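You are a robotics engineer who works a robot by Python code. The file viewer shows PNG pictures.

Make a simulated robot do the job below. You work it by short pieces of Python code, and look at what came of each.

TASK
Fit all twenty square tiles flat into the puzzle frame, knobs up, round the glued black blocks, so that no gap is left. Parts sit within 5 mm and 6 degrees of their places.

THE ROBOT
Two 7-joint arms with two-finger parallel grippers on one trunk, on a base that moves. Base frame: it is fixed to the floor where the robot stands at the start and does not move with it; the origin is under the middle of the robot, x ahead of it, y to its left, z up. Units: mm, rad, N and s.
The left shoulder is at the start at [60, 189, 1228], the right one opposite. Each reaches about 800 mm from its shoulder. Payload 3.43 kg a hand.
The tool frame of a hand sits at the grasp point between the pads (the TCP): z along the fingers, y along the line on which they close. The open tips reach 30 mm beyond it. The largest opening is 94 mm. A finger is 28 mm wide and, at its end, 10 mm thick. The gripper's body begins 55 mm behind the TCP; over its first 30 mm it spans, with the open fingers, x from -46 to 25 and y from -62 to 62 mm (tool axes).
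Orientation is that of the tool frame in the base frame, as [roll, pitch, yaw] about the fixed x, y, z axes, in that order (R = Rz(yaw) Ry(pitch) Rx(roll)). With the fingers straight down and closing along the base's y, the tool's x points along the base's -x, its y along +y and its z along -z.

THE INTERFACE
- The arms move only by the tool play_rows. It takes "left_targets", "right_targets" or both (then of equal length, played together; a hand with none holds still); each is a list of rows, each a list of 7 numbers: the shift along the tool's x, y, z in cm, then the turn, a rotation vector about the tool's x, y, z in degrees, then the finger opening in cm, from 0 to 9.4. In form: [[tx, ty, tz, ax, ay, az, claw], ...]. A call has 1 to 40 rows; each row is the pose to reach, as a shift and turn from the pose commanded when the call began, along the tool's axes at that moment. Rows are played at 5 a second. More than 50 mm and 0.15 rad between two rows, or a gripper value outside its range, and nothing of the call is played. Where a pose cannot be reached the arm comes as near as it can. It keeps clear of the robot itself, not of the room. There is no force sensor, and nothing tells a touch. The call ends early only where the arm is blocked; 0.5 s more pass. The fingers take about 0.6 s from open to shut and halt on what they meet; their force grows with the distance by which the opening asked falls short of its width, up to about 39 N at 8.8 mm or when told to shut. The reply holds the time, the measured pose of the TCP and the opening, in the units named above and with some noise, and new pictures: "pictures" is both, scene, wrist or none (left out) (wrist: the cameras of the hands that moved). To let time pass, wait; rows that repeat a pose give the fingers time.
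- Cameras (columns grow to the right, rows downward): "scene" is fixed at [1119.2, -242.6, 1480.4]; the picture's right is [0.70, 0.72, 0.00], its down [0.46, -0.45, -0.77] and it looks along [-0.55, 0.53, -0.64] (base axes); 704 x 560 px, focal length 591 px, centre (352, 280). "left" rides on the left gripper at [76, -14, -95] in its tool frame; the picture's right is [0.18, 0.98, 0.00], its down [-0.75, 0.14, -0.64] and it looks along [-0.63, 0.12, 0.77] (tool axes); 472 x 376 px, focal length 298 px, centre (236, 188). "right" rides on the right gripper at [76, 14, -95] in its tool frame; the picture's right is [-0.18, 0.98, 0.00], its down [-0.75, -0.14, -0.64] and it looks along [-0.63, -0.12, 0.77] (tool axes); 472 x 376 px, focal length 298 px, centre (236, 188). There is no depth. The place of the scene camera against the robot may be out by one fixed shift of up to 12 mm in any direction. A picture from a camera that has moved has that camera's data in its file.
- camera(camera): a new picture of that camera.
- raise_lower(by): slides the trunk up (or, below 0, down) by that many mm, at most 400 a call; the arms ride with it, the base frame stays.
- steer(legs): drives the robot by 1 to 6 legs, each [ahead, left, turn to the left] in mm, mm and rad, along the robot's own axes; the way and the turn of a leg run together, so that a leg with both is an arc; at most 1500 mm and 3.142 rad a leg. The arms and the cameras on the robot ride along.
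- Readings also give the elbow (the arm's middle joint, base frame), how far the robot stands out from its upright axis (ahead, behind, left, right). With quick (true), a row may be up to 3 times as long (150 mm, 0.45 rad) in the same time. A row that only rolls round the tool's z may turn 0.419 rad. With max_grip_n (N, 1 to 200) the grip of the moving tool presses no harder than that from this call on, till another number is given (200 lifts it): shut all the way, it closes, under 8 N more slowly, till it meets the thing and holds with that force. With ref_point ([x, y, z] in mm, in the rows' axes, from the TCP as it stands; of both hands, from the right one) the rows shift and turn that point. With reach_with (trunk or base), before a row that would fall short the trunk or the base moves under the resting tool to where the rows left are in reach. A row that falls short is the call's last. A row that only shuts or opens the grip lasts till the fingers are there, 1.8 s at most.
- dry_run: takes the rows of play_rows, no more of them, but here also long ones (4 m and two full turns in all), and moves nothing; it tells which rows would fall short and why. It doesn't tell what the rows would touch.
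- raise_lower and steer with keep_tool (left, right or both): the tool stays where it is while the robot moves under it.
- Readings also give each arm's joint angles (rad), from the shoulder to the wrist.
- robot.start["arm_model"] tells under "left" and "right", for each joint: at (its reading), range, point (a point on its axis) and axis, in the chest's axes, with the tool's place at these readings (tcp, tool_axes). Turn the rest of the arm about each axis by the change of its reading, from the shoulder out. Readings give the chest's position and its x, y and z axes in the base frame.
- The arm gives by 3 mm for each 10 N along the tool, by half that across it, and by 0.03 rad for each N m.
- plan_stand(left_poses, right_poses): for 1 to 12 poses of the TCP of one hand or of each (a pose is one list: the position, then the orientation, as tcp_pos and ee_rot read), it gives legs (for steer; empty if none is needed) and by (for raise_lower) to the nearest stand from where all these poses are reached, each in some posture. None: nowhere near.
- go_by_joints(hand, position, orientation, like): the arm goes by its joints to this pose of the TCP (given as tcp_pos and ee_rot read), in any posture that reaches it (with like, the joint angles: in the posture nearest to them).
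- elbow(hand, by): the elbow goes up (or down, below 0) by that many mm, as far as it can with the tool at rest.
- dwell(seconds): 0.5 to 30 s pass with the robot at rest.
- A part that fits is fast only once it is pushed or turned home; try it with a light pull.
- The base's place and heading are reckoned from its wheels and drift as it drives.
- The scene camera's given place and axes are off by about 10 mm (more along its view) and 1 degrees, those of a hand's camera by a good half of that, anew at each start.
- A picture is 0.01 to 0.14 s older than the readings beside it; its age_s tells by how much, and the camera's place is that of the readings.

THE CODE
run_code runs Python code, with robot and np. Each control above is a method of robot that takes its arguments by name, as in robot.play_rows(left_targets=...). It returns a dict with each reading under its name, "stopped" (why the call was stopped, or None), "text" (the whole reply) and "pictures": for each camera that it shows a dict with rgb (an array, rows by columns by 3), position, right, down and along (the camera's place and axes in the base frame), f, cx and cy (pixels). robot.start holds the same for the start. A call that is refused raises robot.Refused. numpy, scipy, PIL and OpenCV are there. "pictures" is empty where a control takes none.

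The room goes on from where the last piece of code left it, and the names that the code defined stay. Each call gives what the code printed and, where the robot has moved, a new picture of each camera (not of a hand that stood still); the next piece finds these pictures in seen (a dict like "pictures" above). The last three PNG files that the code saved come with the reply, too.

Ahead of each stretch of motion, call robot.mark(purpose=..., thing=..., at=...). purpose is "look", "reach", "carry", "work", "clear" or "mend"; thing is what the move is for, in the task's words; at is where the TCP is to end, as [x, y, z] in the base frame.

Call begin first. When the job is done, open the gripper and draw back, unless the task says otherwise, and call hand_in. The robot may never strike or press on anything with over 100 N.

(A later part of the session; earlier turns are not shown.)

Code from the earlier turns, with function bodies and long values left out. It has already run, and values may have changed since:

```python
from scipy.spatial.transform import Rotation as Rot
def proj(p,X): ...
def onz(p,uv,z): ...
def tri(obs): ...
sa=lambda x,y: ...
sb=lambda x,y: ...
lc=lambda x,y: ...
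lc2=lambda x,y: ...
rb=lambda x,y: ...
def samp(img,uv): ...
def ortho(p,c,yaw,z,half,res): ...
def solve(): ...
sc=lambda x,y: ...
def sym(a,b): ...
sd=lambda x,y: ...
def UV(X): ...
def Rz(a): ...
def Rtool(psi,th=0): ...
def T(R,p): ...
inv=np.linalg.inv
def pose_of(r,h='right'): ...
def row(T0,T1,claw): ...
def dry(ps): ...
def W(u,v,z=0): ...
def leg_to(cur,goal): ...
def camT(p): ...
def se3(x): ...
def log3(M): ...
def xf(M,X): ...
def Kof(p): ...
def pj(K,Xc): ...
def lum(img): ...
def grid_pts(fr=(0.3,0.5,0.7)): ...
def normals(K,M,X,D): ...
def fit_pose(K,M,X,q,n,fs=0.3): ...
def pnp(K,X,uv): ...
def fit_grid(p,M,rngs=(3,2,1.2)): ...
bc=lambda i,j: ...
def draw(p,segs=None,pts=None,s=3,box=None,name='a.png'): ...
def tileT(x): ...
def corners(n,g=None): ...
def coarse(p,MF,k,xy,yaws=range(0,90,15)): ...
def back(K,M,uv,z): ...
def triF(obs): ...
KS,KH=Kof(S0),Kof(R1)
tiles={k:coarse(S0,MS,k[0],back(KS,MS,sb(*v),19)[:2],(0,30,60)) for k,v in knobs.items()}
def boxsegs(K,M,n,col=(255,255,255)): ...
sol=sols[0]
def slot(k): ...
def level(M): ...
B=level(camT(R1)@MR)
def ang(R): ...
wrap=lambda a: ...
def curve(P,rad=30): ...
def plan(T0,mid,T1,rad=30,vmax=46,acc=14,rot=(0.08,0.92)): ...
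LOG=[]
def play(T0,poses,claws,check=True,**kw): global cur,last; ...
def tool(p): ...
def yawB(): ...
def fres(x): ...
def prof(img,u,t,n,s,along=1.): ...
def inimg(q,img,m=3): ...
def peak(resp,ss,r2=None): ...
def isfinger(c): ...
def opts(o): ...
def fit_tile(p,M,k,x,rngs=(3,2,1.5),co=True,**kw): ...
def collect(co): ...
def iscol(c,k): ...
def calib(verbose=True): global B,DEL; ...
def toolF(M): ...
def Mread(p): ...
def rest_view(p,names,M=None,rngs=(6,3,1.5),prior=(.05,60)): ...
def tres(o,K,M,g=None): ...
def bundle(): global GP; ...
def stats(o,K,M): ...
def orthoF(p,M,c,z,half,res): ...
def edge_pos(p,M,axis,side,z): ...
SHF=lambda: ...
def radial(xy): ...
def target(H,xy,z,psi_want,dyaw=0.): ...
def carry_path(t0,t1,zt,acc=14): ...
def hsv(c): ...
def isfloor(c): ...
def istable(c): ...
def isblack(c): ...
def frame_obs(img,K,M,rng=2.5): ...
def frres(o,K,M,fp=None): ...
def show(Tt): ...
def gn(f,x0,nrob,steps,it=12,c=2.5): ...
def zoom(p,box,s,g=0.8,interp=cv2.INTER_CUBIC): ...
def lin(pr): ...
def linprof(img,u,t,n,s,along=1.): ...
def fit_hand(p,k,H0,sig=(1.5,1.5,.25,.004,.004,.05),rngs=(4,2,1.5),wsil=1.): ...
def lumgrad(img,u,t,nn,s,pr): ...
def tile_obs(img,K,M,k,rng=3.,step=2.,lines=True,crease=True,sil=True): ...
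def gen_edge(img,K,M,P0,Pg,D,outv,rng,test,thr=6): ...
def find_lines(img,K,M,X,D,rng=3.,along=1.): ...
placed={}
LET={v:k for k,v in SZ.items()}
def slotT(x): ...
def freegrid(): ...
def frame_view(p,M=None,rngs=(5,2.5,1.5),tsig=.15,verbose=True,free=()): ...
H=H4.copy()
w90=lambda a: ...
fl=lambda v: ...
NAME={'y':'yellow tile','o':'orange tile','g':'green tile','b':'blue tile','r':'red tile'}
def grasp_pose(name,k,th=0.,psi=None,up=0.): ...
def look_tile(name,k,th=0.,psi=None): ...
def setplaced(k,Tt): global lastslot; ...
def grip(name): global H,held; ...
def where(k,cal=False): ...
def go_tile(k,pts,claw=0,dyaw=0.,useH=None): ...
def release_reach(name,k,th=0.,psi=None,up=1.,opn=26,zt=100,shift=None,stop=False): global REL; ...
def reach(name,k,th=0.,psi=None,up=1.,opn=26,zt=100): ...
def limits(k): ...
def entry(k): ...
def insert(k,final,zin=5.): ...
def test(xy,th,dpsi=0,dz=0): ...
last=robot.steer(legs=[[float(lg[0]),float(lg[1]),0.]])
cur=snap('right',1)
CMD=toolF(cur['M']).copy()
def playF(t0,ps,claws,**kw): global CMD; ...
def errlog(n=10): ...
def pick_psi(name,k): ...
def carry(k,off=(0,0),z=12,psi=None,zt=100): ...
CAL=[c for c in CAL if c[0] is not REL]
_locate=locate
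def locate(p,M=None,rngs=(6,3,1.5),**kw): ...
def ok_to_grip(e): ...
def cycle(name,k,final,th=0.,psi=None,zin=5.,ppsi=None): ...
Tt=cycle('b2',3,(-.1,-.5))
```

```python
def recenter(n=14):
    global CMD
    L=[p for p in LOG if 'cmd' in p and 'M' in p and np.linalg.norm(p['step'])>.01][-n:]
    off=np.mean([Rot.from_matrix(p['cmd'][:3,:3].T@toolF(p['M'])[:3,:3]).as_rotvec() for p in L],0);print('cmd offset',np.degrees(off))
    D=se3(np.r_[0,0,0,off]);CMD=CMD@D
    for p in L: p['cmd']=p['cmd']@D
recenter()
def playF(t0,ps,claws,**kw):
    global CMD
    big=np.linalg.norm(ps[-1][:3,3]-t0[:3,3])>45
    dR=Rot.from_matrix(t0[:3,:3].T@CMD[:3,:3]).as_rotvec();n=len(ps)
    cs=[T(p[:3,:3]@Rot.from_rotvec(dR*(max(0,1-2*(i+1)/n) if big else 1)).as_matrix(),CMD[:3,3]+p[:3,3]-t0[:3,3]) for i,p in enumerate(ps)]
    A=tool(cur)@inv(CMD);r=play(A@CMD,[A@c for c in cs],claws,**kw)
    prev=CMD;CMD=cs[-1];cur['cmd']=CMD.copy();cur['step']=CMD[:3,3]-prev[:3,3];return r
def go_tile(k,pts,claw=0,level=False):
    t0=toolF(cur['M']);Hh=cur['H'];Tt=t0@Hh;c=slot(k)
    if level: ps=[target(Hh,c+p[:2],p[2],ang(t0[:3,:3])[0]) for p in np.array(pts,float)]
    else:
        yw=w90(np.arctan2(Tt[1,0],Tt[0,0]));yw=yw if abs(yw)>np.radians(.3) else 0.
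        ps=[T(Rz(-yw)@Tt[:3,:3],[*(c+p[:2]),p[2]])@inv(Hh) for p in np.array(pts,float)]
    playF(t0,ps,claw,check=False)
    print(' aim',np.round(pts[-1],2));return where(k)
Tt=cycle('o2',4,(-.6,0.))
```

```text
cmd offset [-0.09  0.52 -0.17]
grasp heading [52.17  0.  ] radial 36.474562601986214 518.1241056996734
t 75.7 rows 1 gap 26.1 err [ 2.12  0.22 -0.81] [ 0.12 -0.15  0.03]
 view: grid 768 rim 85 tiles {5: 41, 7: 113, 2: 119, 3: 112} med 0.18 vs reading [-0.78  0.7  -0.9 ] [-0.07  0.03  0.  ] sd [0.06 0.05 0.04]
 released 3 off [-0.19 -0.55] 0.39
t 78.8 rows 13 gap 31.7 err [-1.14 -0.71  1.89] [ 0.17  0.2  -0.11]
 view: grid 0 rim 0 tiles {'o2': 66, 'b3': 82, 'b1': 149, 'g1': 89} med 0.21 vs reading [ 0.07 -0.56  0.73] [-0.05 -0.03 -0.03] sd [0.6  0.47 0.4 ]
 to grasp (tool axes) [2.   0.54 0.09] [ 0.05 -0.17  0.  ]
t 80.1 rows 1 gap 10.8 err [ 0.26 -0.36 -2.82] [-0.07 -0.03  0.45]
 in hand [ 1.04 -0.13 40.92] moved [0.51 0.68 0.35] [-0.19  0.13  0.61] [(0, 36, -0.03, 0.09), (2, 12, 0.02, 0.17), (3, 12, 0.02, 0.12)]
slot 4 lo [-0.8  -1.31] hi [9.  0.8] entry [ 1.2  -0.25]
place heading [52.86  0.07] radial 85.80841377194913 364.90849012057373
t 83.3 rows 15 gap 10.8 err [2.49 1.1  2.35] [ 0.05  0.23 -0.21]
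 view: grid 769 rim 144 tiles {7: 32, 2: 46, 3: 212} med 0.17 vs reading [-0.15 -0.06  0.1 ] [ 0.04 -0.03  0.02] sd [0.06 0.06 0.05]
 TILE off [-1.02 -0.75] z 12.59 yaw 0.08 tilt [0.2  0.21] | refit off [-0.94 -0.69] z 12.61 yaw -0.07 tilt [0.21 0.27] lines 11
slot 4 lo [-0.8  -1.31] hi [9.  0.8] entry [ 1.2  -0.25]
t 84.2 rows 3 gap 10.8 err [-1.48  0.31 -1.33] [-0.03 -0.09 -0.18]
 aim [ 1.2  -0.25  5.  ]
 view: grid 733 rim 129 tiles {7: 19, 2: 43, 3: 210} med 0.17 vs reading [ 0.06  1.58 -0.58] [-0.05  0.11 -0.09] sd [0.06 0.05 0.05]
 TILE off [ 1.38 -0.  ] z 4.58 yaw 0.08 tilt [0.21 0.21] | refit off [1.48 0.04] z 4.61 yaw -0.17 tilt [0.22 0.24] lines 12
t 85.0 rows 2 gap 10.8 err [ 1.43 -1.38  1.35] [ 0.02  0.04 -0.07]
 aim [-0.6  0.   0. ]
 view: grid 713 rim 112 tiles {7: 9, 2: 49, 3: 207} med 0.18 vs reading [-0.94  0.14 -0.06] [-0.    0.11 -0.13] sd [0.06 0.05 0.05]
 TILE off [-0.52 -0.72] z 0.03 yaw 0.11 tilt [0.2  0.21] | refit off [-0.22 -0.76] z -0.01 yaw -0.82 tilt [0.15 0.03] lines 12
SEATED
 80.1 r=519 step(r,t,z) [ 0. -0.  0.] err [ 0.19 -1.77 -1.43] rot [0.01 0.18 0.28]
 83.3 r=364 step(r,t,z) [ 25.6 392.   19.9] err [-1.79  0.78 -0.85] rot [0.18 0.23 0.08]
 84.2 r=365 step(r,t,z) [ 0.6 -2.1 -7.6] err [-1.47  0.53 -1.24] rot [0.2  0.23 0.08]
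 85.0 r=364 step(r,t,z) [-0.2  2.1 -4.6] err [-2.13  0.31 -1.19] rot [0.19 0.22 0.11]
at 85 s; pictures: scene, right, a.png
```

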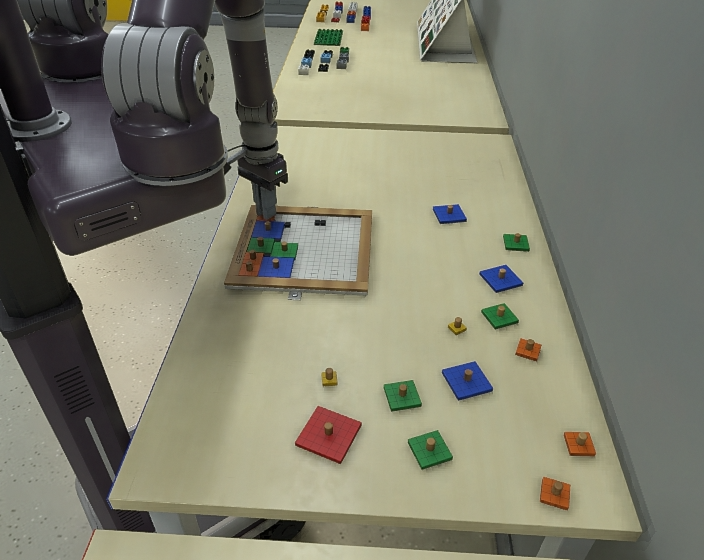

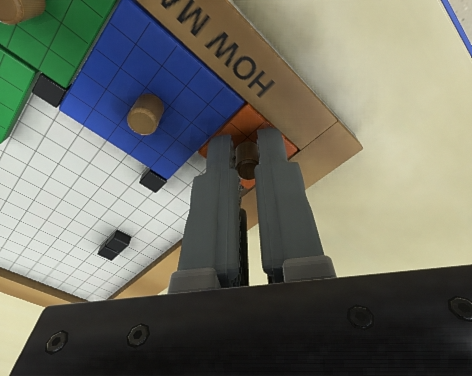

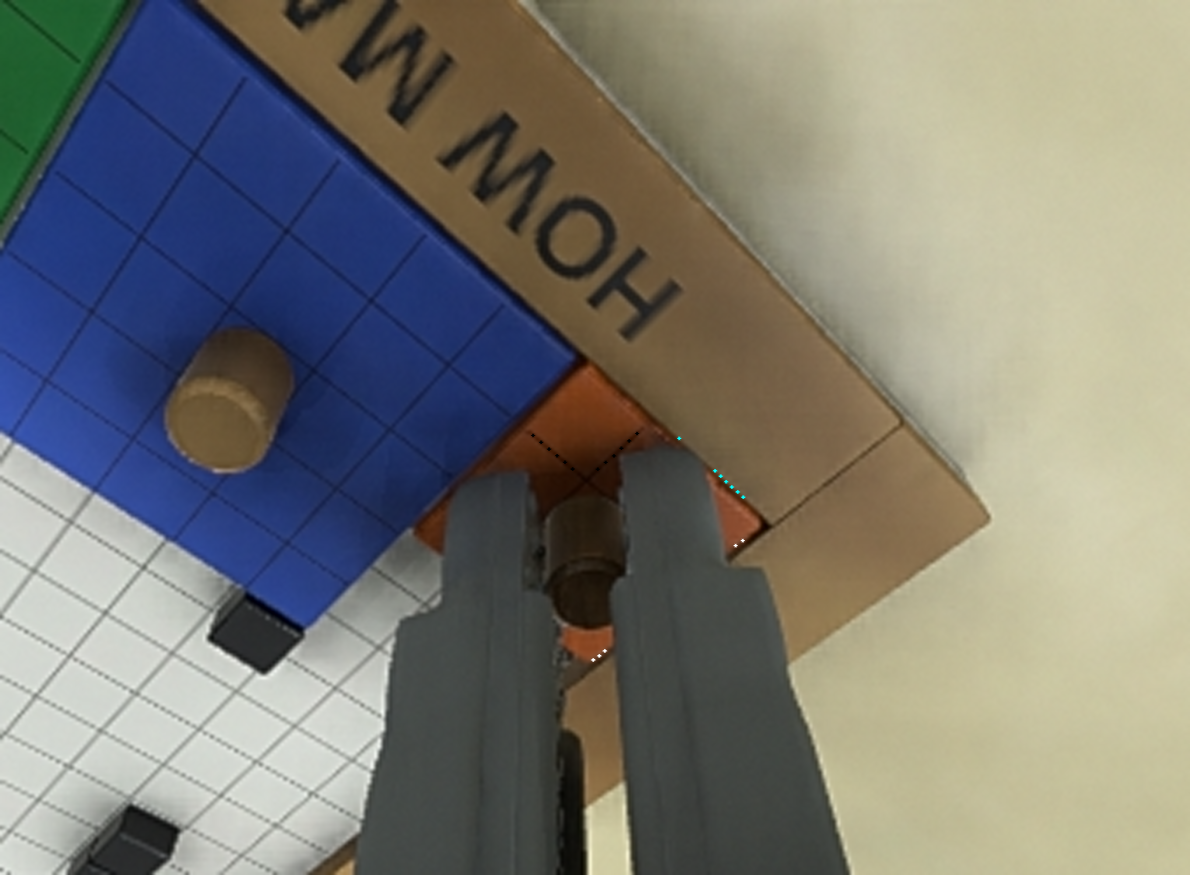

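```python
Tt=cycle('o3',6,(-.8,0.1))
```

```text
grasp heading [21.9  0. ] radial 2.567253373935816 516.9222103797154
t 85.5 rows 1 gap 26.2 err [-1.1  -0.24 -1.51] [-0.15 -0.33  0.12]
 view: grid 668 rim 104 tiles {2: 49, 3: 205, 4: 25} med 0.18 vs reading [-0.74  1.81 -0.5 ] [-0.02 -0.04 -0.13] sd [0.07 0.05 0.05]
 released 4 off [-0.68 -0.45] 0.04
t 89.9 rows 18 gap 31.8 err [ 4.02 -1.79 -1.08] [ 0.01  0.1  -0.01]
 view: grid 0 rim 0 tiles {'o3': 72, 'g2': 127} med 0.31 vs reading [-1.06 -1.38 -0.86] [-0.09 -0.02 -0.02] sd [0.81 0.64 0.53]
 to grasp (tool axes) [ 1.41 -0.14  1.24] [ 0.23 -0.24  0.  ]
t 91.3 rows 1 gap 10.7 err [-2.52  1.64  0.32] [ 0.1  -0.12  0.01]
 in hand [ 1.84 -0.14 42.24] moved [-0.43 -0.42  0.18] [-0.08  0.14  0.41] [(0, 46, -0.03, 0.05), (2, 8, 0.0, 0.06), (3, 12, 0.01, 0.1)]
slot 6 lo [-1.47 -0.8 ] hi [9.  0.8] entry [0.53 0.  ]
place heading [42.74 -0.09] radial 80.33587514735778 369.1265749795729
t 96.1 rows 19 gap 10.7 err [0.72 0.16 1.55] [-0.   -0.23  0.04]
 view: grid 825 rim 140 tiles {7: 55, 2: 8, 3: 170, 4: 43} med 0.17 vs reading [-0.43  0.05 -0.27] [ 0.02  0.05 -0.01] sd [0.05 0.05 0.03]
 TILE off [-0.54 -0.18] z 10.74 yaw 0.08 tilt [-0.13 -0.2 ] | refit off [-0.5  -0.12] z 10.76 yaw 0.14 tilt [-0.12 -0.14] lines 12
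slot 6 lo [-1.47 -0.8 ] hi [9.  0.8] entry [0.53 0.  ]
t 97.1 rows 3 gap 10.7 err [-1.68  0.66 -0.19] [ 0.06 -0.02 -0.01]
 aim [0.53 0.   5.  ]
 view: grid 808 rim 129 tiles {7: 51, 3: 168, 4: 42} med 0.15 vs reading [0.7  0.66 0.57] [-0.04  0.04 -0.04] sd [0.05 0.04 0.03]
 TILE off [0.95 0.05] z 5.36 yaw 0.08 tilt [-0.12 -0.17] | refit off [1.  0.1] z 5.38 yaw 0.11 tilt [-0.12 -0.13] lines 12
t 97.8 rows 2 gap 10.7 err [-0.03 -1.58 -1.57] [ 0.07 -0.05 -0.07]
 aim [-0.8  0.1  0. ]
 view: grid 789 rim 123 tiles {7: 47, 2: 9, 3: 172, 4: 43} med 0.15 vs reading [-0.25  0.82 -0.3 ] [-0.07  0.01 -0.13] sd [0.05 0.04 0.03]
 TILE off [ 0.07 -0.  ] z 0.74 yaw 0.09 tilt [-0.14 -0.2 ] | refit off [0.13 0.03] z 0.75 yaw 0.07 tilt [-0.14 -0.13] lines 12
SEATED
 91.3 r=518 step(r,t,z) [-0.  0.  0.] err [-0.13 -1.92 -0.38] rot [0.14 0.31 0.18]
 96.1 r=368 step(r,t,z) [256.1 504.6  20.1] err [-2.32  0.5  -1.63] rot [-0.09 -0.22  0.08]
 97.1 r=369 step(r,t,z) [ 0.3 -1.  -5.8] err [-2.13  0.06 -1.25] rot [-0.09 -0.19  0.08]
 97.8 r=368 step(r,t,z) [-0.3  1.8 -5.4] err [-2.02 -0.85 -0.49] rot [-0.1  -0.23  0.09]
at 98 s; pictures: scene, right, a.png
```

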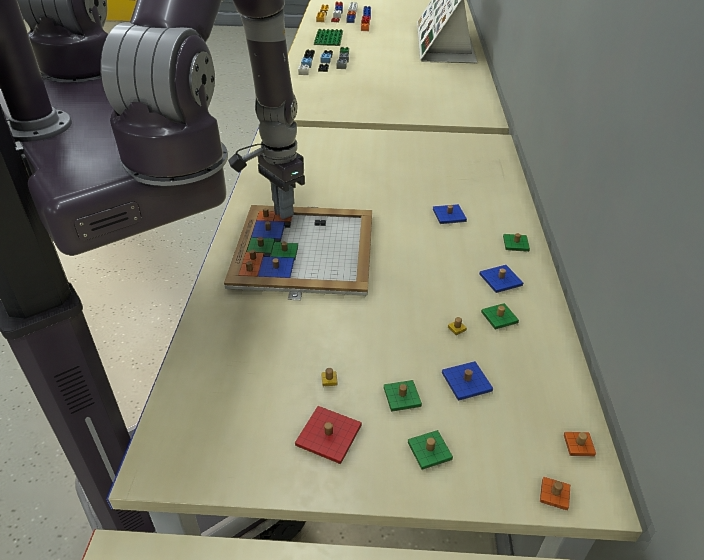

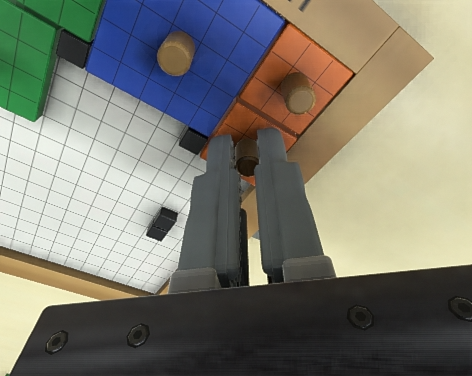

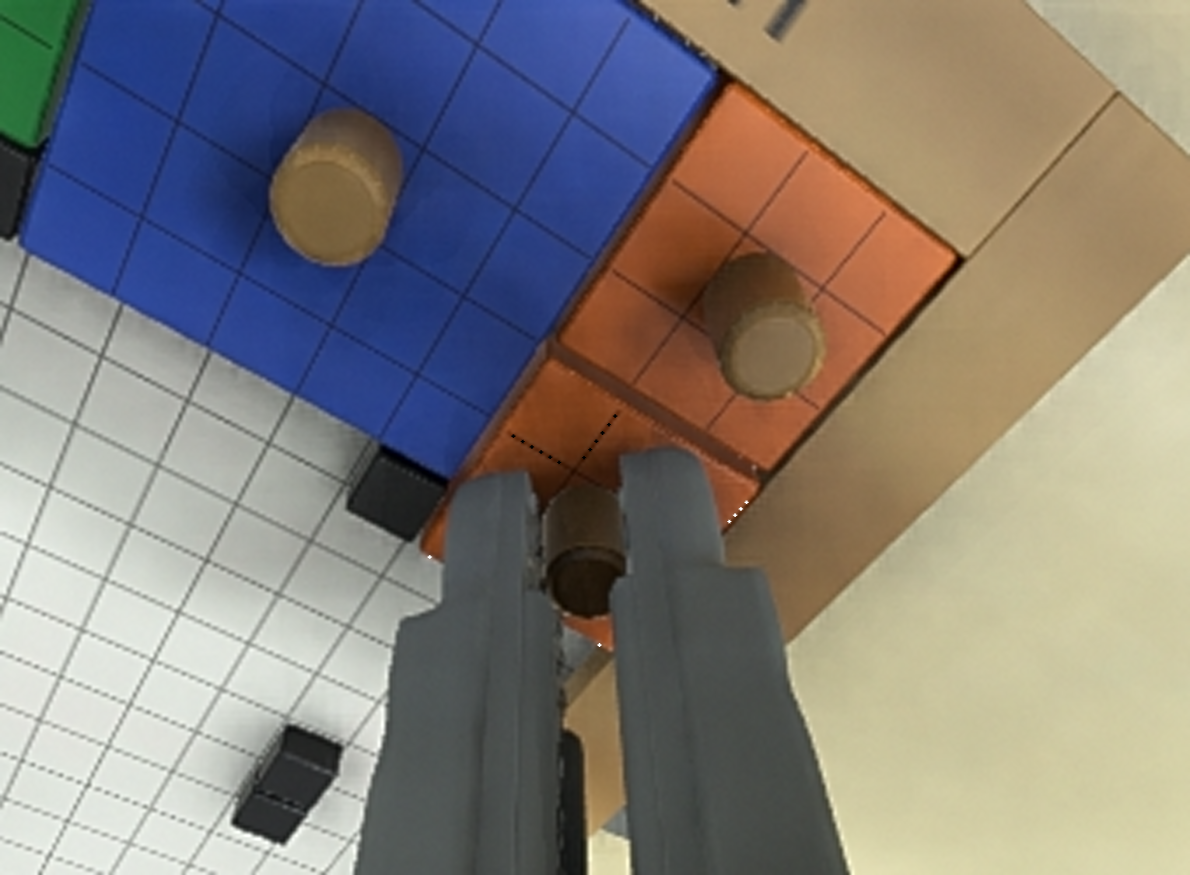

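```python
def insert(k,final,zin=5.,e=None):
    e=entry(k) if e is None else np.array(e,float);z=cur['Tt'][2,3]
    Tt=go_tile(k,[[*e,max(z-1,9.5)],[*e,8.5],[*e,zin]])
    if Tt[2,3]<zin+1.1 and abs(Tt[2,2])>np.cos(np.radians(1.5)):
        f=np.array(final,float);Tt=go_tile(k,[[*((Tt[:2,3]-slot(k)+f)/2),2.2],[*f,-.2]])
        if Tt[2,3]<1: setplaced(k,Tt);print('SEATED')
    else: print('NOT IN')
    return Tt
Tt=cycle('g2',9,(-.2,0.6))
```

```text
grasp heading [-8.99  0.  ] radial 11.67844602094369 490.0020683472988
t 98.4 rows 1 gap 25.8 err [-0.11 -0.02  1.82] [0.01 0.09 0.09]
 view: grid 708 rim 106 tiles {7: 45, 2: 9, 3: 171, 4: 43, 6: 26} med 0.14 vs reading [-0.17  0.28  0.47] [-0.03 -0.03 -0.04] sd [0.05 0.05 0.03]
 released 6 off [-0.15 -0.41] 0.14
t 102.1 rows 16 gap 32.0 err [ 1.38  0.1  -0.39] [ 0.27  0.06 -0.19]
 view: grid 0 rim 0 tiles {'g2': 136, 'b3': 127, 'o5': 11, 'y1': 16} med 0.26 vs reading [-0.86  0.08 -0.82] [-0.11 -0.01 -0.02] sd [0.62 0.49 0.4 ]
 to grasp (tool axes) [-0.52 -0.87  0.73] [-0.1 -0.  -0. ]
t 104.1 rows 1 gap 10.9 err [-1.49  1.81  1.51] [-0.2   0.43  0.29]
 in hand [-0.75 -0.12 41.25] moved [ 0.2  -0.11  0.65] [-0.15 -0.12  0.63] [(0, 70, 0.0, 0.1), (2, 21, -0.09, 0.07), (3, 41, 0.03, 0.21)]
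slot 9 lo [-0.8 -9. ] hi [0.8 0.8] entry [ 0.  -1.2]
place heading [56.55 -0.18] radial 73.74750933462465 372.9602487602551
t 108.1 rows 17 gap 10.9 err [2.45 0.09 1.85] [ 0.47 -0.13 -0.15]
 view: grid 734 rim 125 tiles {3: 70, 4: 40, 6: 37} med 0.17 vs reading [-1.11  1.23  0.95] [-0.02  0.09 -0.2 ] sd [0.05 0.05 0.03]
 TILE off [-1.81 -2.98] z 11.93 yaw -0.06 tilt [-0.1   0.02] | refit off [-1.76 -3.06] z 11.83 yaw -0.11 tilt [-0.03  0.12] lines 38
slot 9 lo [-0.8 -9. ] hi [0.8 0.8] entry [ 0.  -1.2]
t 109.0 rows 3 gap 10.9 err [ 1.34  0.76 -1.31] [-0.01  0.09  0.1 ]
 aim [ 0.  -1.2  5. ]
 view: grid 705 rim 120 tiles {3: 60, 4: 39, 6: 41} med 0.17 vs reading [ 0.14  1.17 -1.38] [ 0.    0.06 -0.11] sd [0.05 0.05 0.03]
 TILE off [ 0.51 -1.52] z 4.69 yaw -0.06 tilt [-0.07  0.08] | refit off [ 0.61 -1.63] z 4.62 yaw -0.18 tilt [-0.12  0.17] lines 37
t 109.7 rows 2 gap 10.9 err [-2.02 -1.43 -0.44] [ 0.11 -0.07  0.08]
 aim [-0.2  0.6 -0.2]
 view: grid 689 rim 124 tiles {3: 55, 4: 37, 6: 42} med 0.16 vs reading [-0.86  2.49 -0.17] [-0.09 -0.05 -0.1 ] sd [0.05 0.05 0.03]
 TILE off [-0.2   1.01] z 0.27 yaw -0.07 tilt [-0.08  0.1 ] | refit off [-0.1  0.9] z 0.16 yaw -0.09 tilt [-0.09  0.18] lines 37
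SEATED
104.1 r=491 step(r,t,z) [-0.  0.  0.] err [ 0.67 -0.48 -1.09] rot [-0.09  0.04  0.29]
108.1 r=369 step(r,t,z) [137.8 430.5  19.6] err [-2.24  0.44 -1.17] rot [-0.1  -0.01 -0.06]
109.0 r=371 step(r,t,z) [ 2.3 -1.2 -6.8] err [-2.48 -0.23 -1.57] rot [-0.09  0.06 -0.06]
109.7 r=374 step(r,t,z) [ 1.9  1.4 -4.8] err [-2.16 -0.22 -1.17] rot [-0.1   0.07 -0.07]
at 110 s; pictures: scene, right, a.png
```

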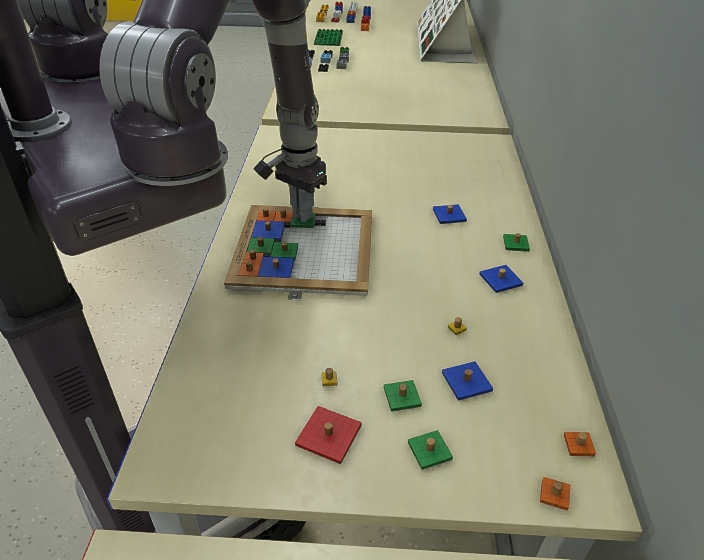

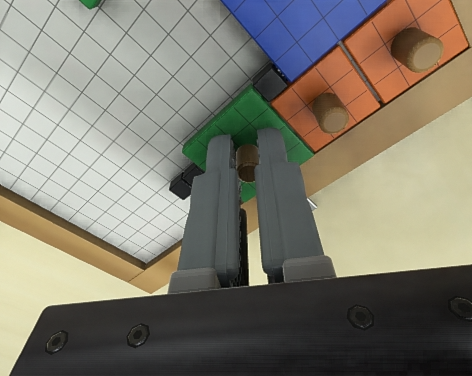

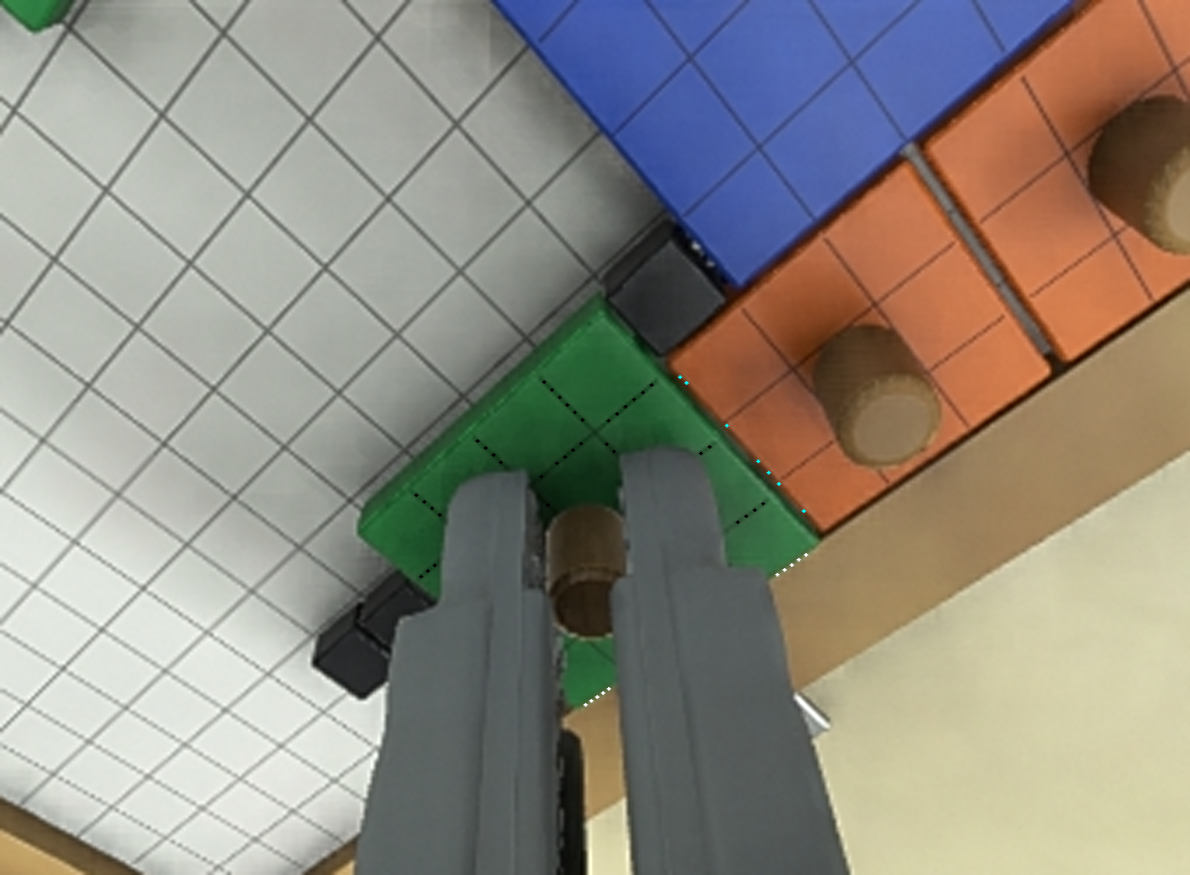

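```python
def playF(t0,ps,claws,bias=None,**kw):
    global CMD
    big=np.linalg.norm(ps[-1][:3,3]-t0[:3,3])>45
    dR=Rot.from_matrix(t0[:3,:3].T@CMD[:3,:3]).as_rotvec();n=len(ps);e0=t0[:3,3]-CMD[:3,3];cs=[]
    for i,p in enumerate(ps):
        w=float(np.clip((i-1)/(n/2),0,1)) if big else 0.
        e=e0 if bias is None else e0*(1-w)+w*np.array(bias)
        cs.append(T(p[:3,:3]@Rot.from_rotvec(dR*(1-w)).as_matrix(),p[:3,3]-e))
    A=tool(cur)@inv(CMD);r=play(A@CMD,[A@c for c in cs],claws,**kw)
    prev=CMD;CMD=cs[-1];cur['cmd']=CMD.copy();cur['step']=CMD[:3,3]-prev[:3,3];return r
HOV=[p for p in LOG if 'cmd' in p and 'H' in p and np.linalg.norm(p['step'])>100][-4:]
def hover_bias(k):
    E_=[]
    for p in HOV[-4:]:
        a=toolF(p['M']);E_.append(Rz(-radial(a[:3,3])[0])@(xf(a,[0,0,40.])-xf(p['cmd'],[0,0,40.])))
    return Rz(radial(slot(k))[0])@np.mean(E_,0)
def carry(k,off=(0,0),z=12,psi=None,zt=100):
    t0=toolF(cur['M']);t1=target(H,slot(k)+off,z,np.radians(45) if psi is None else psi)
    print('place heading',np.degrees(ang(t1[:3,:3])),'radial',np.degrees(radial(slot(k))[0]),radial(slot(k))[1])
    robot.mark(purpose='carry',thing=NAME[held[0]],at=fl(xf(B,t1[:3,3]-[0,0,z])))
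    up=lambda d:T(t1[:3,:3],t1[:3,3]+[0,0,d])
    playF(t0,carry_path(t0,up(6),zt+4)+[up(2.5),t1],0,bias=hover_bias(k))
    Tt=where(k,True);HOV.append(cur);return Tt
e=release_reach('b1',8,th=np.radians(12),psi=np.radians(55),up=1.)
draw(cur,pts=cur['dbg'],s=2.5)
```

```text
grasp heading [55. 12.] radial 45.30306971173757 589.495689330215
t 110.3 rows 1 gap 25.8 err [-0.47  0.11 -0.16] [ 0.03  0.03 -0.02]
 view: grid 653 rim 102 tiles {3: 51, 4: 35, 6: 42, 9: 62} med 0.16 vs reading [-0.91  2.48 -0.28] [-0.04 -0.07 -0.1 ] sd [0.05 0.05 0.03]
 released 9 off [-0.35  0.63] 0.02
t 113.1 rows 12 gap 31.7 err [ 1.3  -1.31  2.22] [-0.35  0.27  0.11]
 view: grid 0 rim 0 tiles {'b1': 191, 'g1': 26} med 0.21 vs reading [-0.84  1.    0.37] [-0.06 -0.03 -0.03] sd [0.82 0.53 0.64]
 to grasp (tool axes) [-0.48  0.84  0.95] [ 0.15 -0.32 -0.03]
at 113 s; pictures: scene, right, a.png
```

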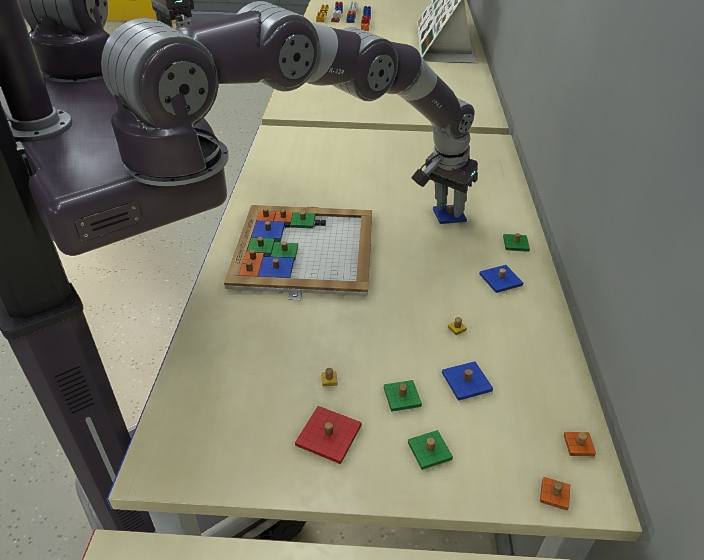

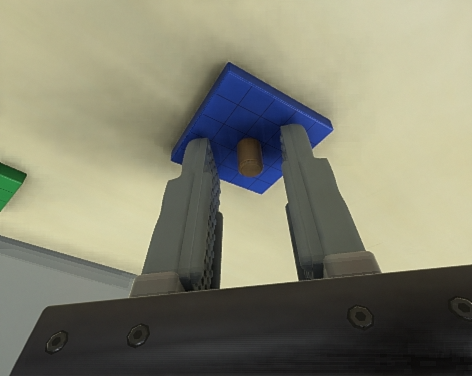

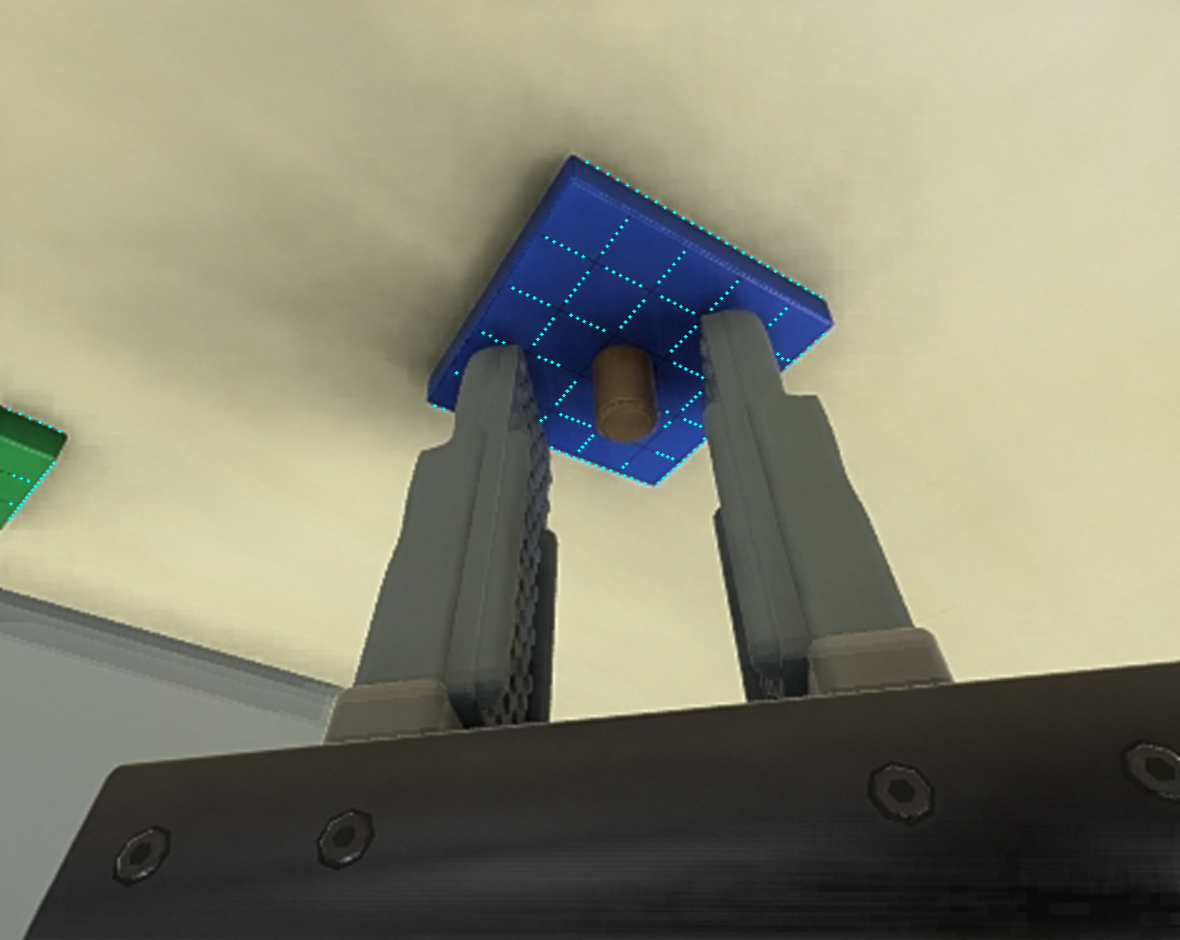

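```python
def finish(name,k,final,ppsi=None,e=None):
    grip(name);carry(k,entry(k) if e is None else e,psi=ppsi)
    Tt=cur['Tt']
    if abs(Tt[2,2])<np.cos(np.radians(1.2)) or Tt[2,3]<8.3: print('CHECK HOVER')
    else: Tt=insert(k,final,e=e)
    errlog(4);draw(cur,pts=opts(cur['ho']),s=3.5,box=(80,0,420,250));return Tt
Tt=finish('b1',8,(-.6,-.2))
```

```text
t 114.5 rows 1 gap 10.8 err [-0.24 -0.27  0.24] [-0.04 -0.01  0.  ]
 in hand [ 3.17 -0.05 44.04] moved [-0.08  0.04  0.5 ] [ 0.06 -0.06 -0.06] [(0, 45, 0.05, 0.09), (2, 41, -0.09, 0.08), (3, 111, 0.03, 0.13)]
slot 8 lo [-0.78 -1.26] hi [9.  0.8] entry [ 1.22 -0.23]
place heading [42.07 11.59] radial 71.8469170460094 318.92868443387556
t 117.6 rows 14 gap 10.8 err [1.63 2.15 0.26] [-0.05 -0.28 -0.17]
 view: grid 665 rim 129 tiles {5: 28, 7: 103, 2: 8, 3: 157, 4: 29, 6: 42, 9: 61, 'b3': 75} med 0.17 vs reading [-0.2   1.21 -0.68] [-0.09 -0.04 -0.08] sd [0.05 0.05 0.03]
 TILE off [2.01 0.29] z 12.05 yaw 0.12 tilt [ 0.19 -0.1 ] | refit off [1.9 0.2] z 11.99 yaw 0.22 tilt [0.32 0.04] lines 116
slot 8 lo [-0.78 -1.26] hi [9.  0.8] entry [ 1.22 -0.23]
t 118.5 rows 3 gap 10.8 err [ 0.22 -1.25  2.57] [-0.06  0.09  0.03]
 aim [ 1.22 -0.23  5.  ]
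 view: grid 647 rim 129 tiles {5: 38, 7: 107, 2: 15, 3: 170, 4: 26, 6: 43, 9: 64, 'b3': 81} med 0.18 vs reading [-0.44  0.38  1.59] [-0.05 -0.01 -0.04] sd [0.05 0.05 0.03]
 TILE off [ 1.28 -1.44] z 4.63 yaw 0.11 tilt [ 0.23 -0.07] | refit off [ 1.16 -1.54] z 4.55 yaw 0.19 tilt [0.43 0.13] lines 116
t 119.3 rows 2 gap 10.8 err [ 0.82 -0.22 -1.98] [ 0.05 -0.07 -0.08]
 aim [-0.6 -0.2 -0.2]
 view: grid 646 rim 134 tiles {5: 31, 7: 57, 2: 22, 3: 175, 4: 27, 6: 43, 9: 59, 'b3': 72} med 0.17 vs reading [-1.66  0.73 -0.23] [-0.05 -0.   -0.09] sd [0.05 0.05 0.03]
 TILE off [-0.81  0.66] z 0.32 yaw 0.14 tilt [ 0.15 -0.1 ] | refit off [-0.91  0.56] z 0.28 yaw 0.65 tilt [0.31 0.1 ] lines 116
SEATED
114.5 r=583 step(r,t,z) [0. 0. 0.] err [-1.18 -2.35 -1.24] rot [ 0.1   0.34 -0.04]
117.6 r=314 step(r,t,z) [-206.5  263.    19.8] err [-1.33 -0.01 -1.15] rot [ 0.21 -0.03  0.12]
118.5 r=312 step(r,t,z) [-0.6  0.5 -7. ] err [-2.58 -0.36 -1.58] rot [0.24 0.01 0.11]
119.3 r=313 step(r,t,z) [ 0.7  2.1 -4.7] err [-1.96  0.21 -1.15] rot [ 0.18 -0.05  0.14]
at 119 s; pictures: scene, right, a.png
```

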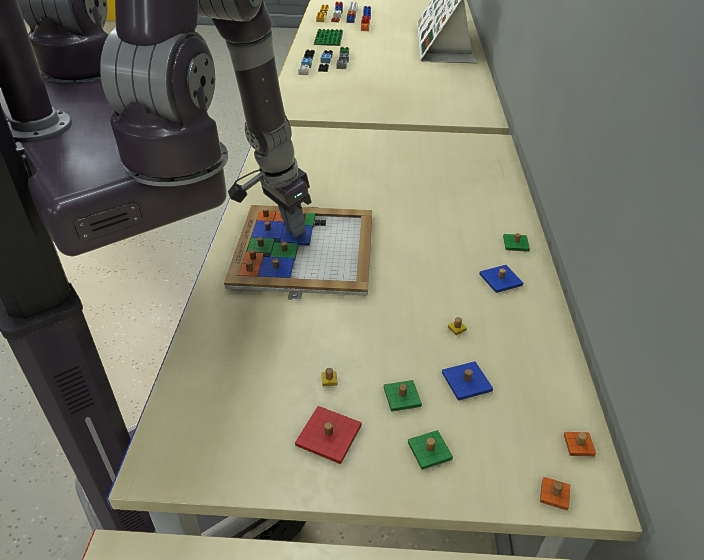

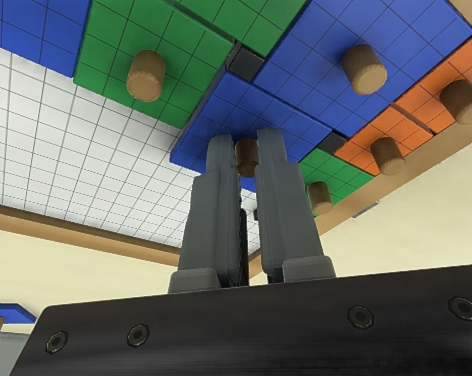

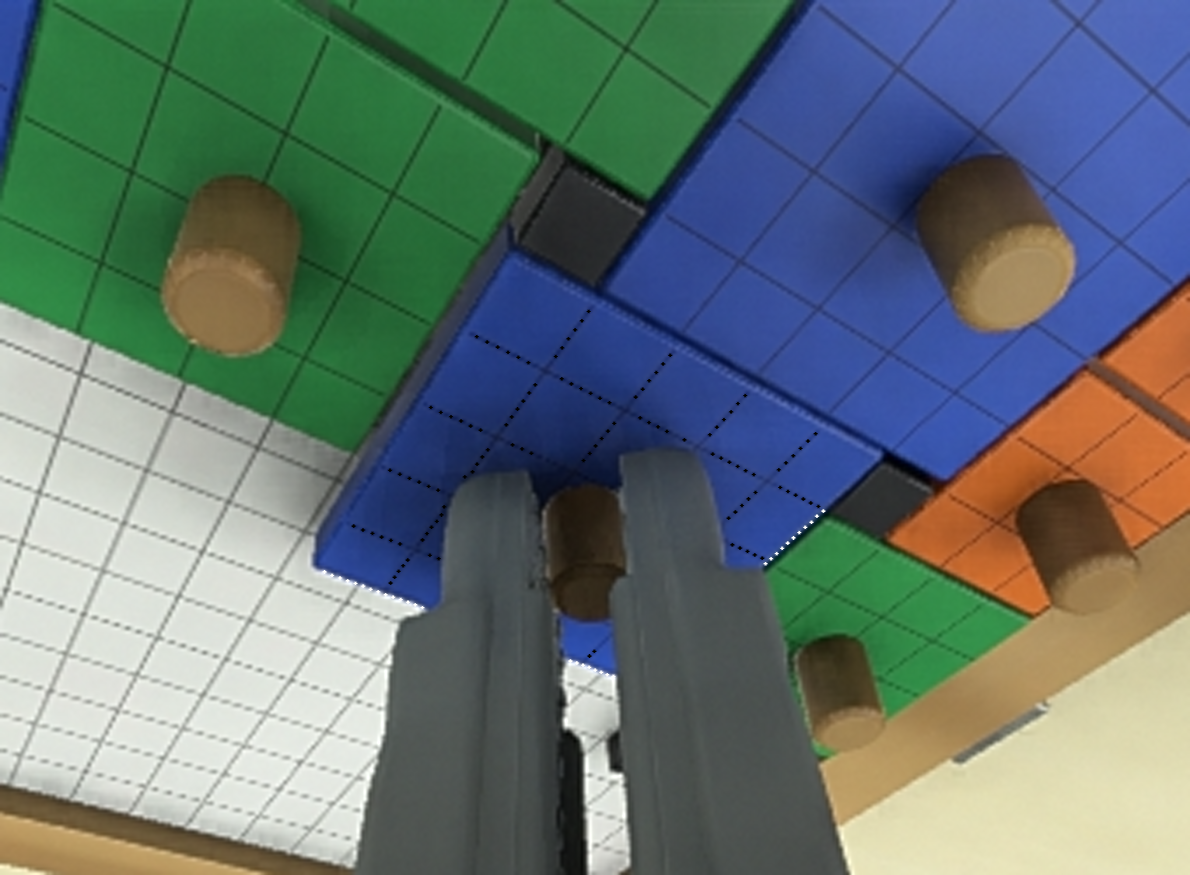

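```python
def refresh(p,nmin=30):
    M=_locate(p,p['M'],(4,2.5,1.5),tsig=.7,free=(lastslot,),verbose=False)
    for k,v in p['tl'].items():
        if not isinstance(k,str):
            n=len(tile_obs(p['rgb'],KH,M@slotT(v),LET[sol[k][2]],1.5,sil=False))
            if n>=nmin or k==lastslot:
                if np.abs((v-placed[k])*[1,1,30]).max()>.3: print('  moved',k,(v[:2]-slot(k)),np.degrees(v[2]).round(2),n)
                placed[k]=v
def cycle(name,k,final,th=0.,psi=None,ppsi=None,ent=None):
    e=release_reach(name,k,th=np.radians(th),psi=pick_psi(name,k) if psi is None else np.radians(psi),up=.5)
    refresh(REL)
    if not ok_to_grip(e): print('CHECK GRASP');return
    return finish(name,k,final,ppsi,ent)
Tt=cycle('b4',10,(-1.3,-.6))
```

```text
grasp heading [-11.13   0.  ] radial -6.863296254697109 412.6588615971289
Traceback (most recent call last):
  File "code48", line 15, in <module>
    Tt=cycle('b4',10,(-1.3,-.6))
  File "code48", line 11, in cycle
    e=release_reach(name,k,th=np.radians(th),psi=pick_psi(name,k) if psi is None else np.radians(psi),up=.5)
  File "code33", line 9, in release_reach
    if 'every row is in reach' not in t: raise RuntimeError(t)
                                         ^^^^^^^^^^^^^^^^^^^^^
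RuntimeError: right hand would fall short: row 11, 12, 13, 14, 15 (row 11: the arm can't take that pose from this posture; short by 13.0 mm and 0.035 rad; another posture of the arm reaches the last pose; with reach_with the robot looks for a place from which the rows are in reach)
at 119 s; pictures: scene
```

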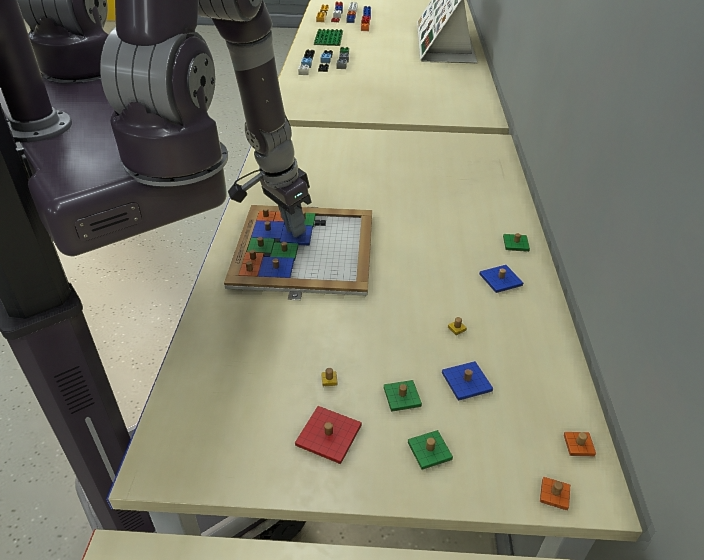

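```python
for p in LOG[-7:]: print(p['read']['right_joint angles'],p['read']['chest position'])
t0=toolF(cur['M'])
def tst(ps): return robot.dry_run(right_targets=[fl(row(t0,p,30)) for p in ps])['text'][:200]
t1=grasp_pose('b4',10,0,pick_psi('b4',10),.5)
base=carry_path(t0,t1,100);psi0,th0=ang(t0[:3,:3]);psi1=ang(t1[:3,:3])[0];n=len(base)
def shaped(base,psi0,th0,psi1,th1,a=(.1,.5),b=(.08,.9)):
    n=len(base);out=[]
    for i,p in enumerate(base):
        s=(i+1)/n;wa=np.clip((s-a[0])/(a[1]-a[0]),0,1);wb=np.clip((s-b[0])/(b[1]-b[0]),0,1)
        out.append(T(Rtool(psi0+(psi1-psi0)*wb,th0+(th1-th0)*wa),p[:3,3]))
    return out
print(tst(shaped(base,psi0,th0,psi1,0,a=(.08,.3))))
print(tst(shaped(base,psi0,th0,psi1,0,a=(.5,.9))))
print(tst(shaped(base,psi0,th0,psi1,0,a=(.08,.5))))
```

```text
[-0.59, 0.897, 0.677, 1.36, -0.014, 0.209, 0.311] [293.6, 33.4, 1227.5]
[-0.588, 0.897, 0.677, 1.36, -0.016, 0.211, 0.311] [293.4, 33.6, 1227.5]
[-0.075, 1.571, 0.141, 0.552, 0.065, 0.674, -0.236] [293.2, 34.2, 1228.6]
[-0.075, 1.574, 0.14, 0.548, 0.065, 0.675, -0.237] [293.2, 34.2, 1228.6]
[-0.625, 0.216, 1.679, 0.977, -0.846, 0.143, 1.415] [293.2, 33.6, 1223.7]
[-0.627, 0.251, 1.679, 0.958, -0.927, 0.133, 1.497] [293.3, 33.7, 1223.7]
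[-0.637, 0.298, 1.655, 0.955, -1.061, 0.126, 1.642] [292.4, 35.0, 1226.7]
right hand would fall short: row 10 (row 10: the arm can't take that pose from this posture; short by 19.0 mm and 0.035 rad; another posture of the arm reaches the last pose; with reach_with the robot
right hand would fall short: row 12 (row 12: the arm can't take that pose from this posture; short by 42.0 mm and 0.07 rad; another posture of the arm reaches the last pose; with reach_with the robot 
right hand would fall short: row 10 (row 10: the arm can't take that pose from this posture; short by 19.0 mm and 0.035 rad; another posture of the arm reaches the last pose; with reach_with the robot
at 119 s; pictures: scene
```

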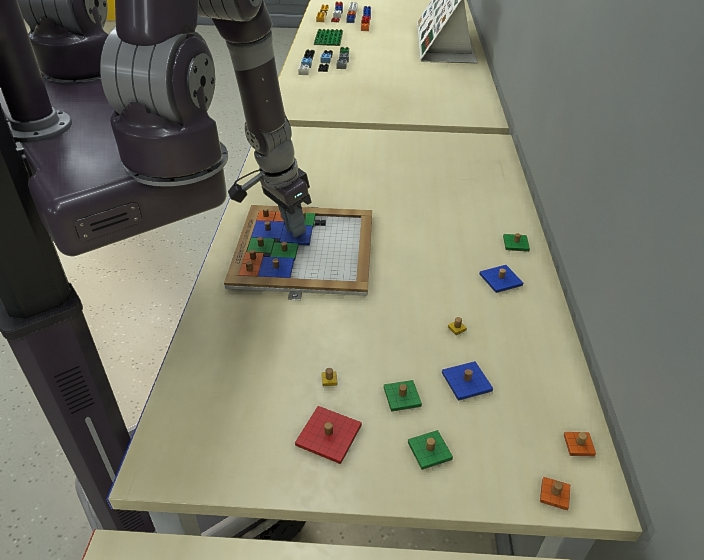

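```python
S_=SHF()
def arc_path(t0,t1,zt,rmid,a=(.1,.5),b=(.08,.9),f=.45):
    p0,p1=t0[:3,3],t1[:3,3];a0,r0=radial(p0);a1,r1=radial(p1);am=a0+(a1-a0)*f
    mid=np.r_[S_[:2]+rmid*np.array([np.cos(am),np.sin(am)]),zt]
    base=plan(t0,[[*p0[:2],zt],mid,[*p1[:2],zt]],t1,rad=[(zt-p0[2]-8,45),(120,120),(45,zt-p1[2]-4)])
    return shaped(base,*ang(t0[:3,:3]),*ang(t1[:3,:3]),a=a,b=b)
for rm in (340,400,450):
    for f in (.25,.5):
        for a in ((.08,.3),(.2,.7)):
            ps=arc_path(t0,t1,100,rm,a=a,f=f);print(rm,f,a,len(ps),tst(ps)[:110])
```

```text
340 0.25 (0.08, 0.3) 16 every row is in reach
340 0.25 (0.2, 0.7) 16 right hand would fall short: row 11 (row 11: the arm can't take that pose from this posture; short by 40.0 mm 
340 0.5 (0.08, 0.3) 16 right hand would fall short: row 8 (row 8: the arm can't take that pose from this posture; short by 11.0 mm an
340 0.5 (0.2, 0.7) 16 right hand would fall short: row 10 (row 10: the arm can't take that pose from this posture; short by 15.0 mm 
400 0.25 (0.08, 0.3) 17 every row is in reach
400 0.25 (0.2, 0.7) 17 every row is in reach
400 0.5 (0.08, 0.3) 16 right hand would fall short: row 5 (row 5: the arm can't take that pose from this posture; short by 9.0 mm and
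400 0.5 (0.2, 0.7) 16 every row is in reach
450 0.25 (0.08, 0.3) 18 every row is in reach
450 0.25 (0.2, 0.7) 18 every row is in reach
450 0.5 (0.08, 0.3) 17 every row is in reach
450 0.5 (0.2, 0.7) 17 every row is in reach
at 119 s; pictures: scene
```

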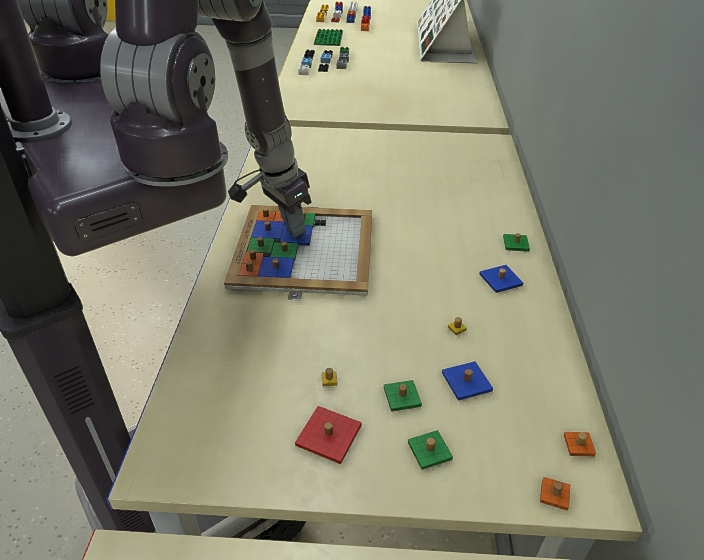

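```python
_cp=carry_path
def carry_path(t0,t1,zt,acc=14):
    ps=_cp(t0,t1,zt,acc);(p0,th0),(p1,th1)=ang(t0[:3,:3]),ang(t1[:3,:3])
    if th0>np.radians(3) and th1<th0-np.radians(2):
        ps=shaped(ps,p0,th0,p1,th1,a=(1.5/len(ps),.45),b=(1.5/len(ps),.88))[:-1]+[t1]
    return ps
t1=grasp_pose('b3',10,0,pick_psi('b3',10),.5);print(tst(carry_path(t0,t1,100)))
e=release_reach('b3',10,psi=pick_psi('b3',10),up=.5)
refresh(REL);print(last['right_joint angles'])
```

```text
right hand would fall short: row 6 (row 6: the arm can't take that pose from this posture; short by 35.0 mm and 0.035 rad; another posture of the arm reaches the last pose; with reach_with the robot l
grasp heading [58.11  0.  ] radial 22.437932545702164 536.8322320230585
Traceback (most recent call last):
  File "code51", line 9, in <module>
    e=release_reach('b3',10,psi=pick_psi('b3',10),up=.5)
  File "code33", line 9, in release_reach
    if 'every row is in reach' not in t: raise RuntimeError(t)
                                         ^^^^^^^^^^^^^^^^^^^^^
RuntimeError: right hand would fall short: row 6 (row 6: the arm can't take that pose from this posture; short by 35.0 mm and 0.035 rad; another posture of the arm reaches the last pose; with reach_with the robot looks for a place from which the rows are in reach)
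at 119 s; pictures: scene
```

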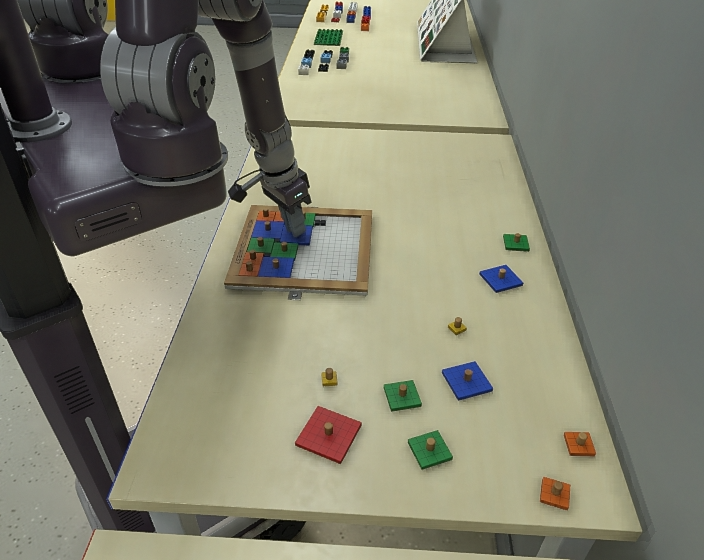

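```python
def decomp(t):
    z=t[:3,2];v=np.cross([0,0,-1.],z);s=np.linalg.norm(v);rv=v/max(s,1e-9)*np.arcsin(min(s,1))
    Rv=Rot.from_rotvec(-rv).as_matrix()@t[:3,:3];a=radial(t[:3,3])[0]
    lean=(Rz(-a)@np.array([z[0],z[1],0]))[:2];lean=lean/max(np.linalg.norm(lean),1e-9)*np.arcsin(min(s,1))
    return ang(Rv)[0],lean
def compose(p,psi,lean):
    d=Rz(radial(p)[0])@np.r_[lean,0];return T(Rot.from_rotvec(np.cross([0,0,-1.],d)).as_matrix()@Rtool(psi),p)
def unlean(ps,t0,t1,a=(.1,.4),l=(.5,.85),b=(.1,.88)):
    p0,l0=decomp(t0);p1,l1=decomp(t1);n=len(ps);out=[]
    for i,p in enumerate(ps):
        s=(i+1)/n;W_=lambda r:np.clip((s-r[0])/(r[1]-r[0]),0,1)
        out.append(compose(p[:3,3],p0+(p1-p0)*W_(b),l0+(l1-l0)*np.array([W_(a),W_(l)])))
    return out
print(np.degrees(decomp(t0)[0]),np.degrees(decomp(t0)[1]),np.abs(compose(t0[:3,3],*decomp(t0))-t0).max())
for nm,psi in (('b3',None),('b3',np.radians(25)),('b4',None)):
    t1=grasp_pose(nm,10,0,pick_psi(nm,10) if psi is None else psi,.5)
    for l in ((.5,.85),(.65,.88)):
        print(nm,psi,l,tst(unlean(_cp(t0,t1,100),t0,t1,l=l)))
```

```text
42.177641399493204 [10.14 -5.53] 6.661338147750939e-16
b3 None (0.5, 0.85) every row is in reach
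b3 None (0.65, 0.88) every row is in reach
b3 0.4363323129985824 (0.5, 0.85) every row is in reach
b3 0.4363323129985824 (0.65, 0.88) every row is in reach
b4 None (0.5, 0.85) every row is in reach
b4 None (0.65, 0.88) every row is in reach
at 119 s; pictures: scene
```

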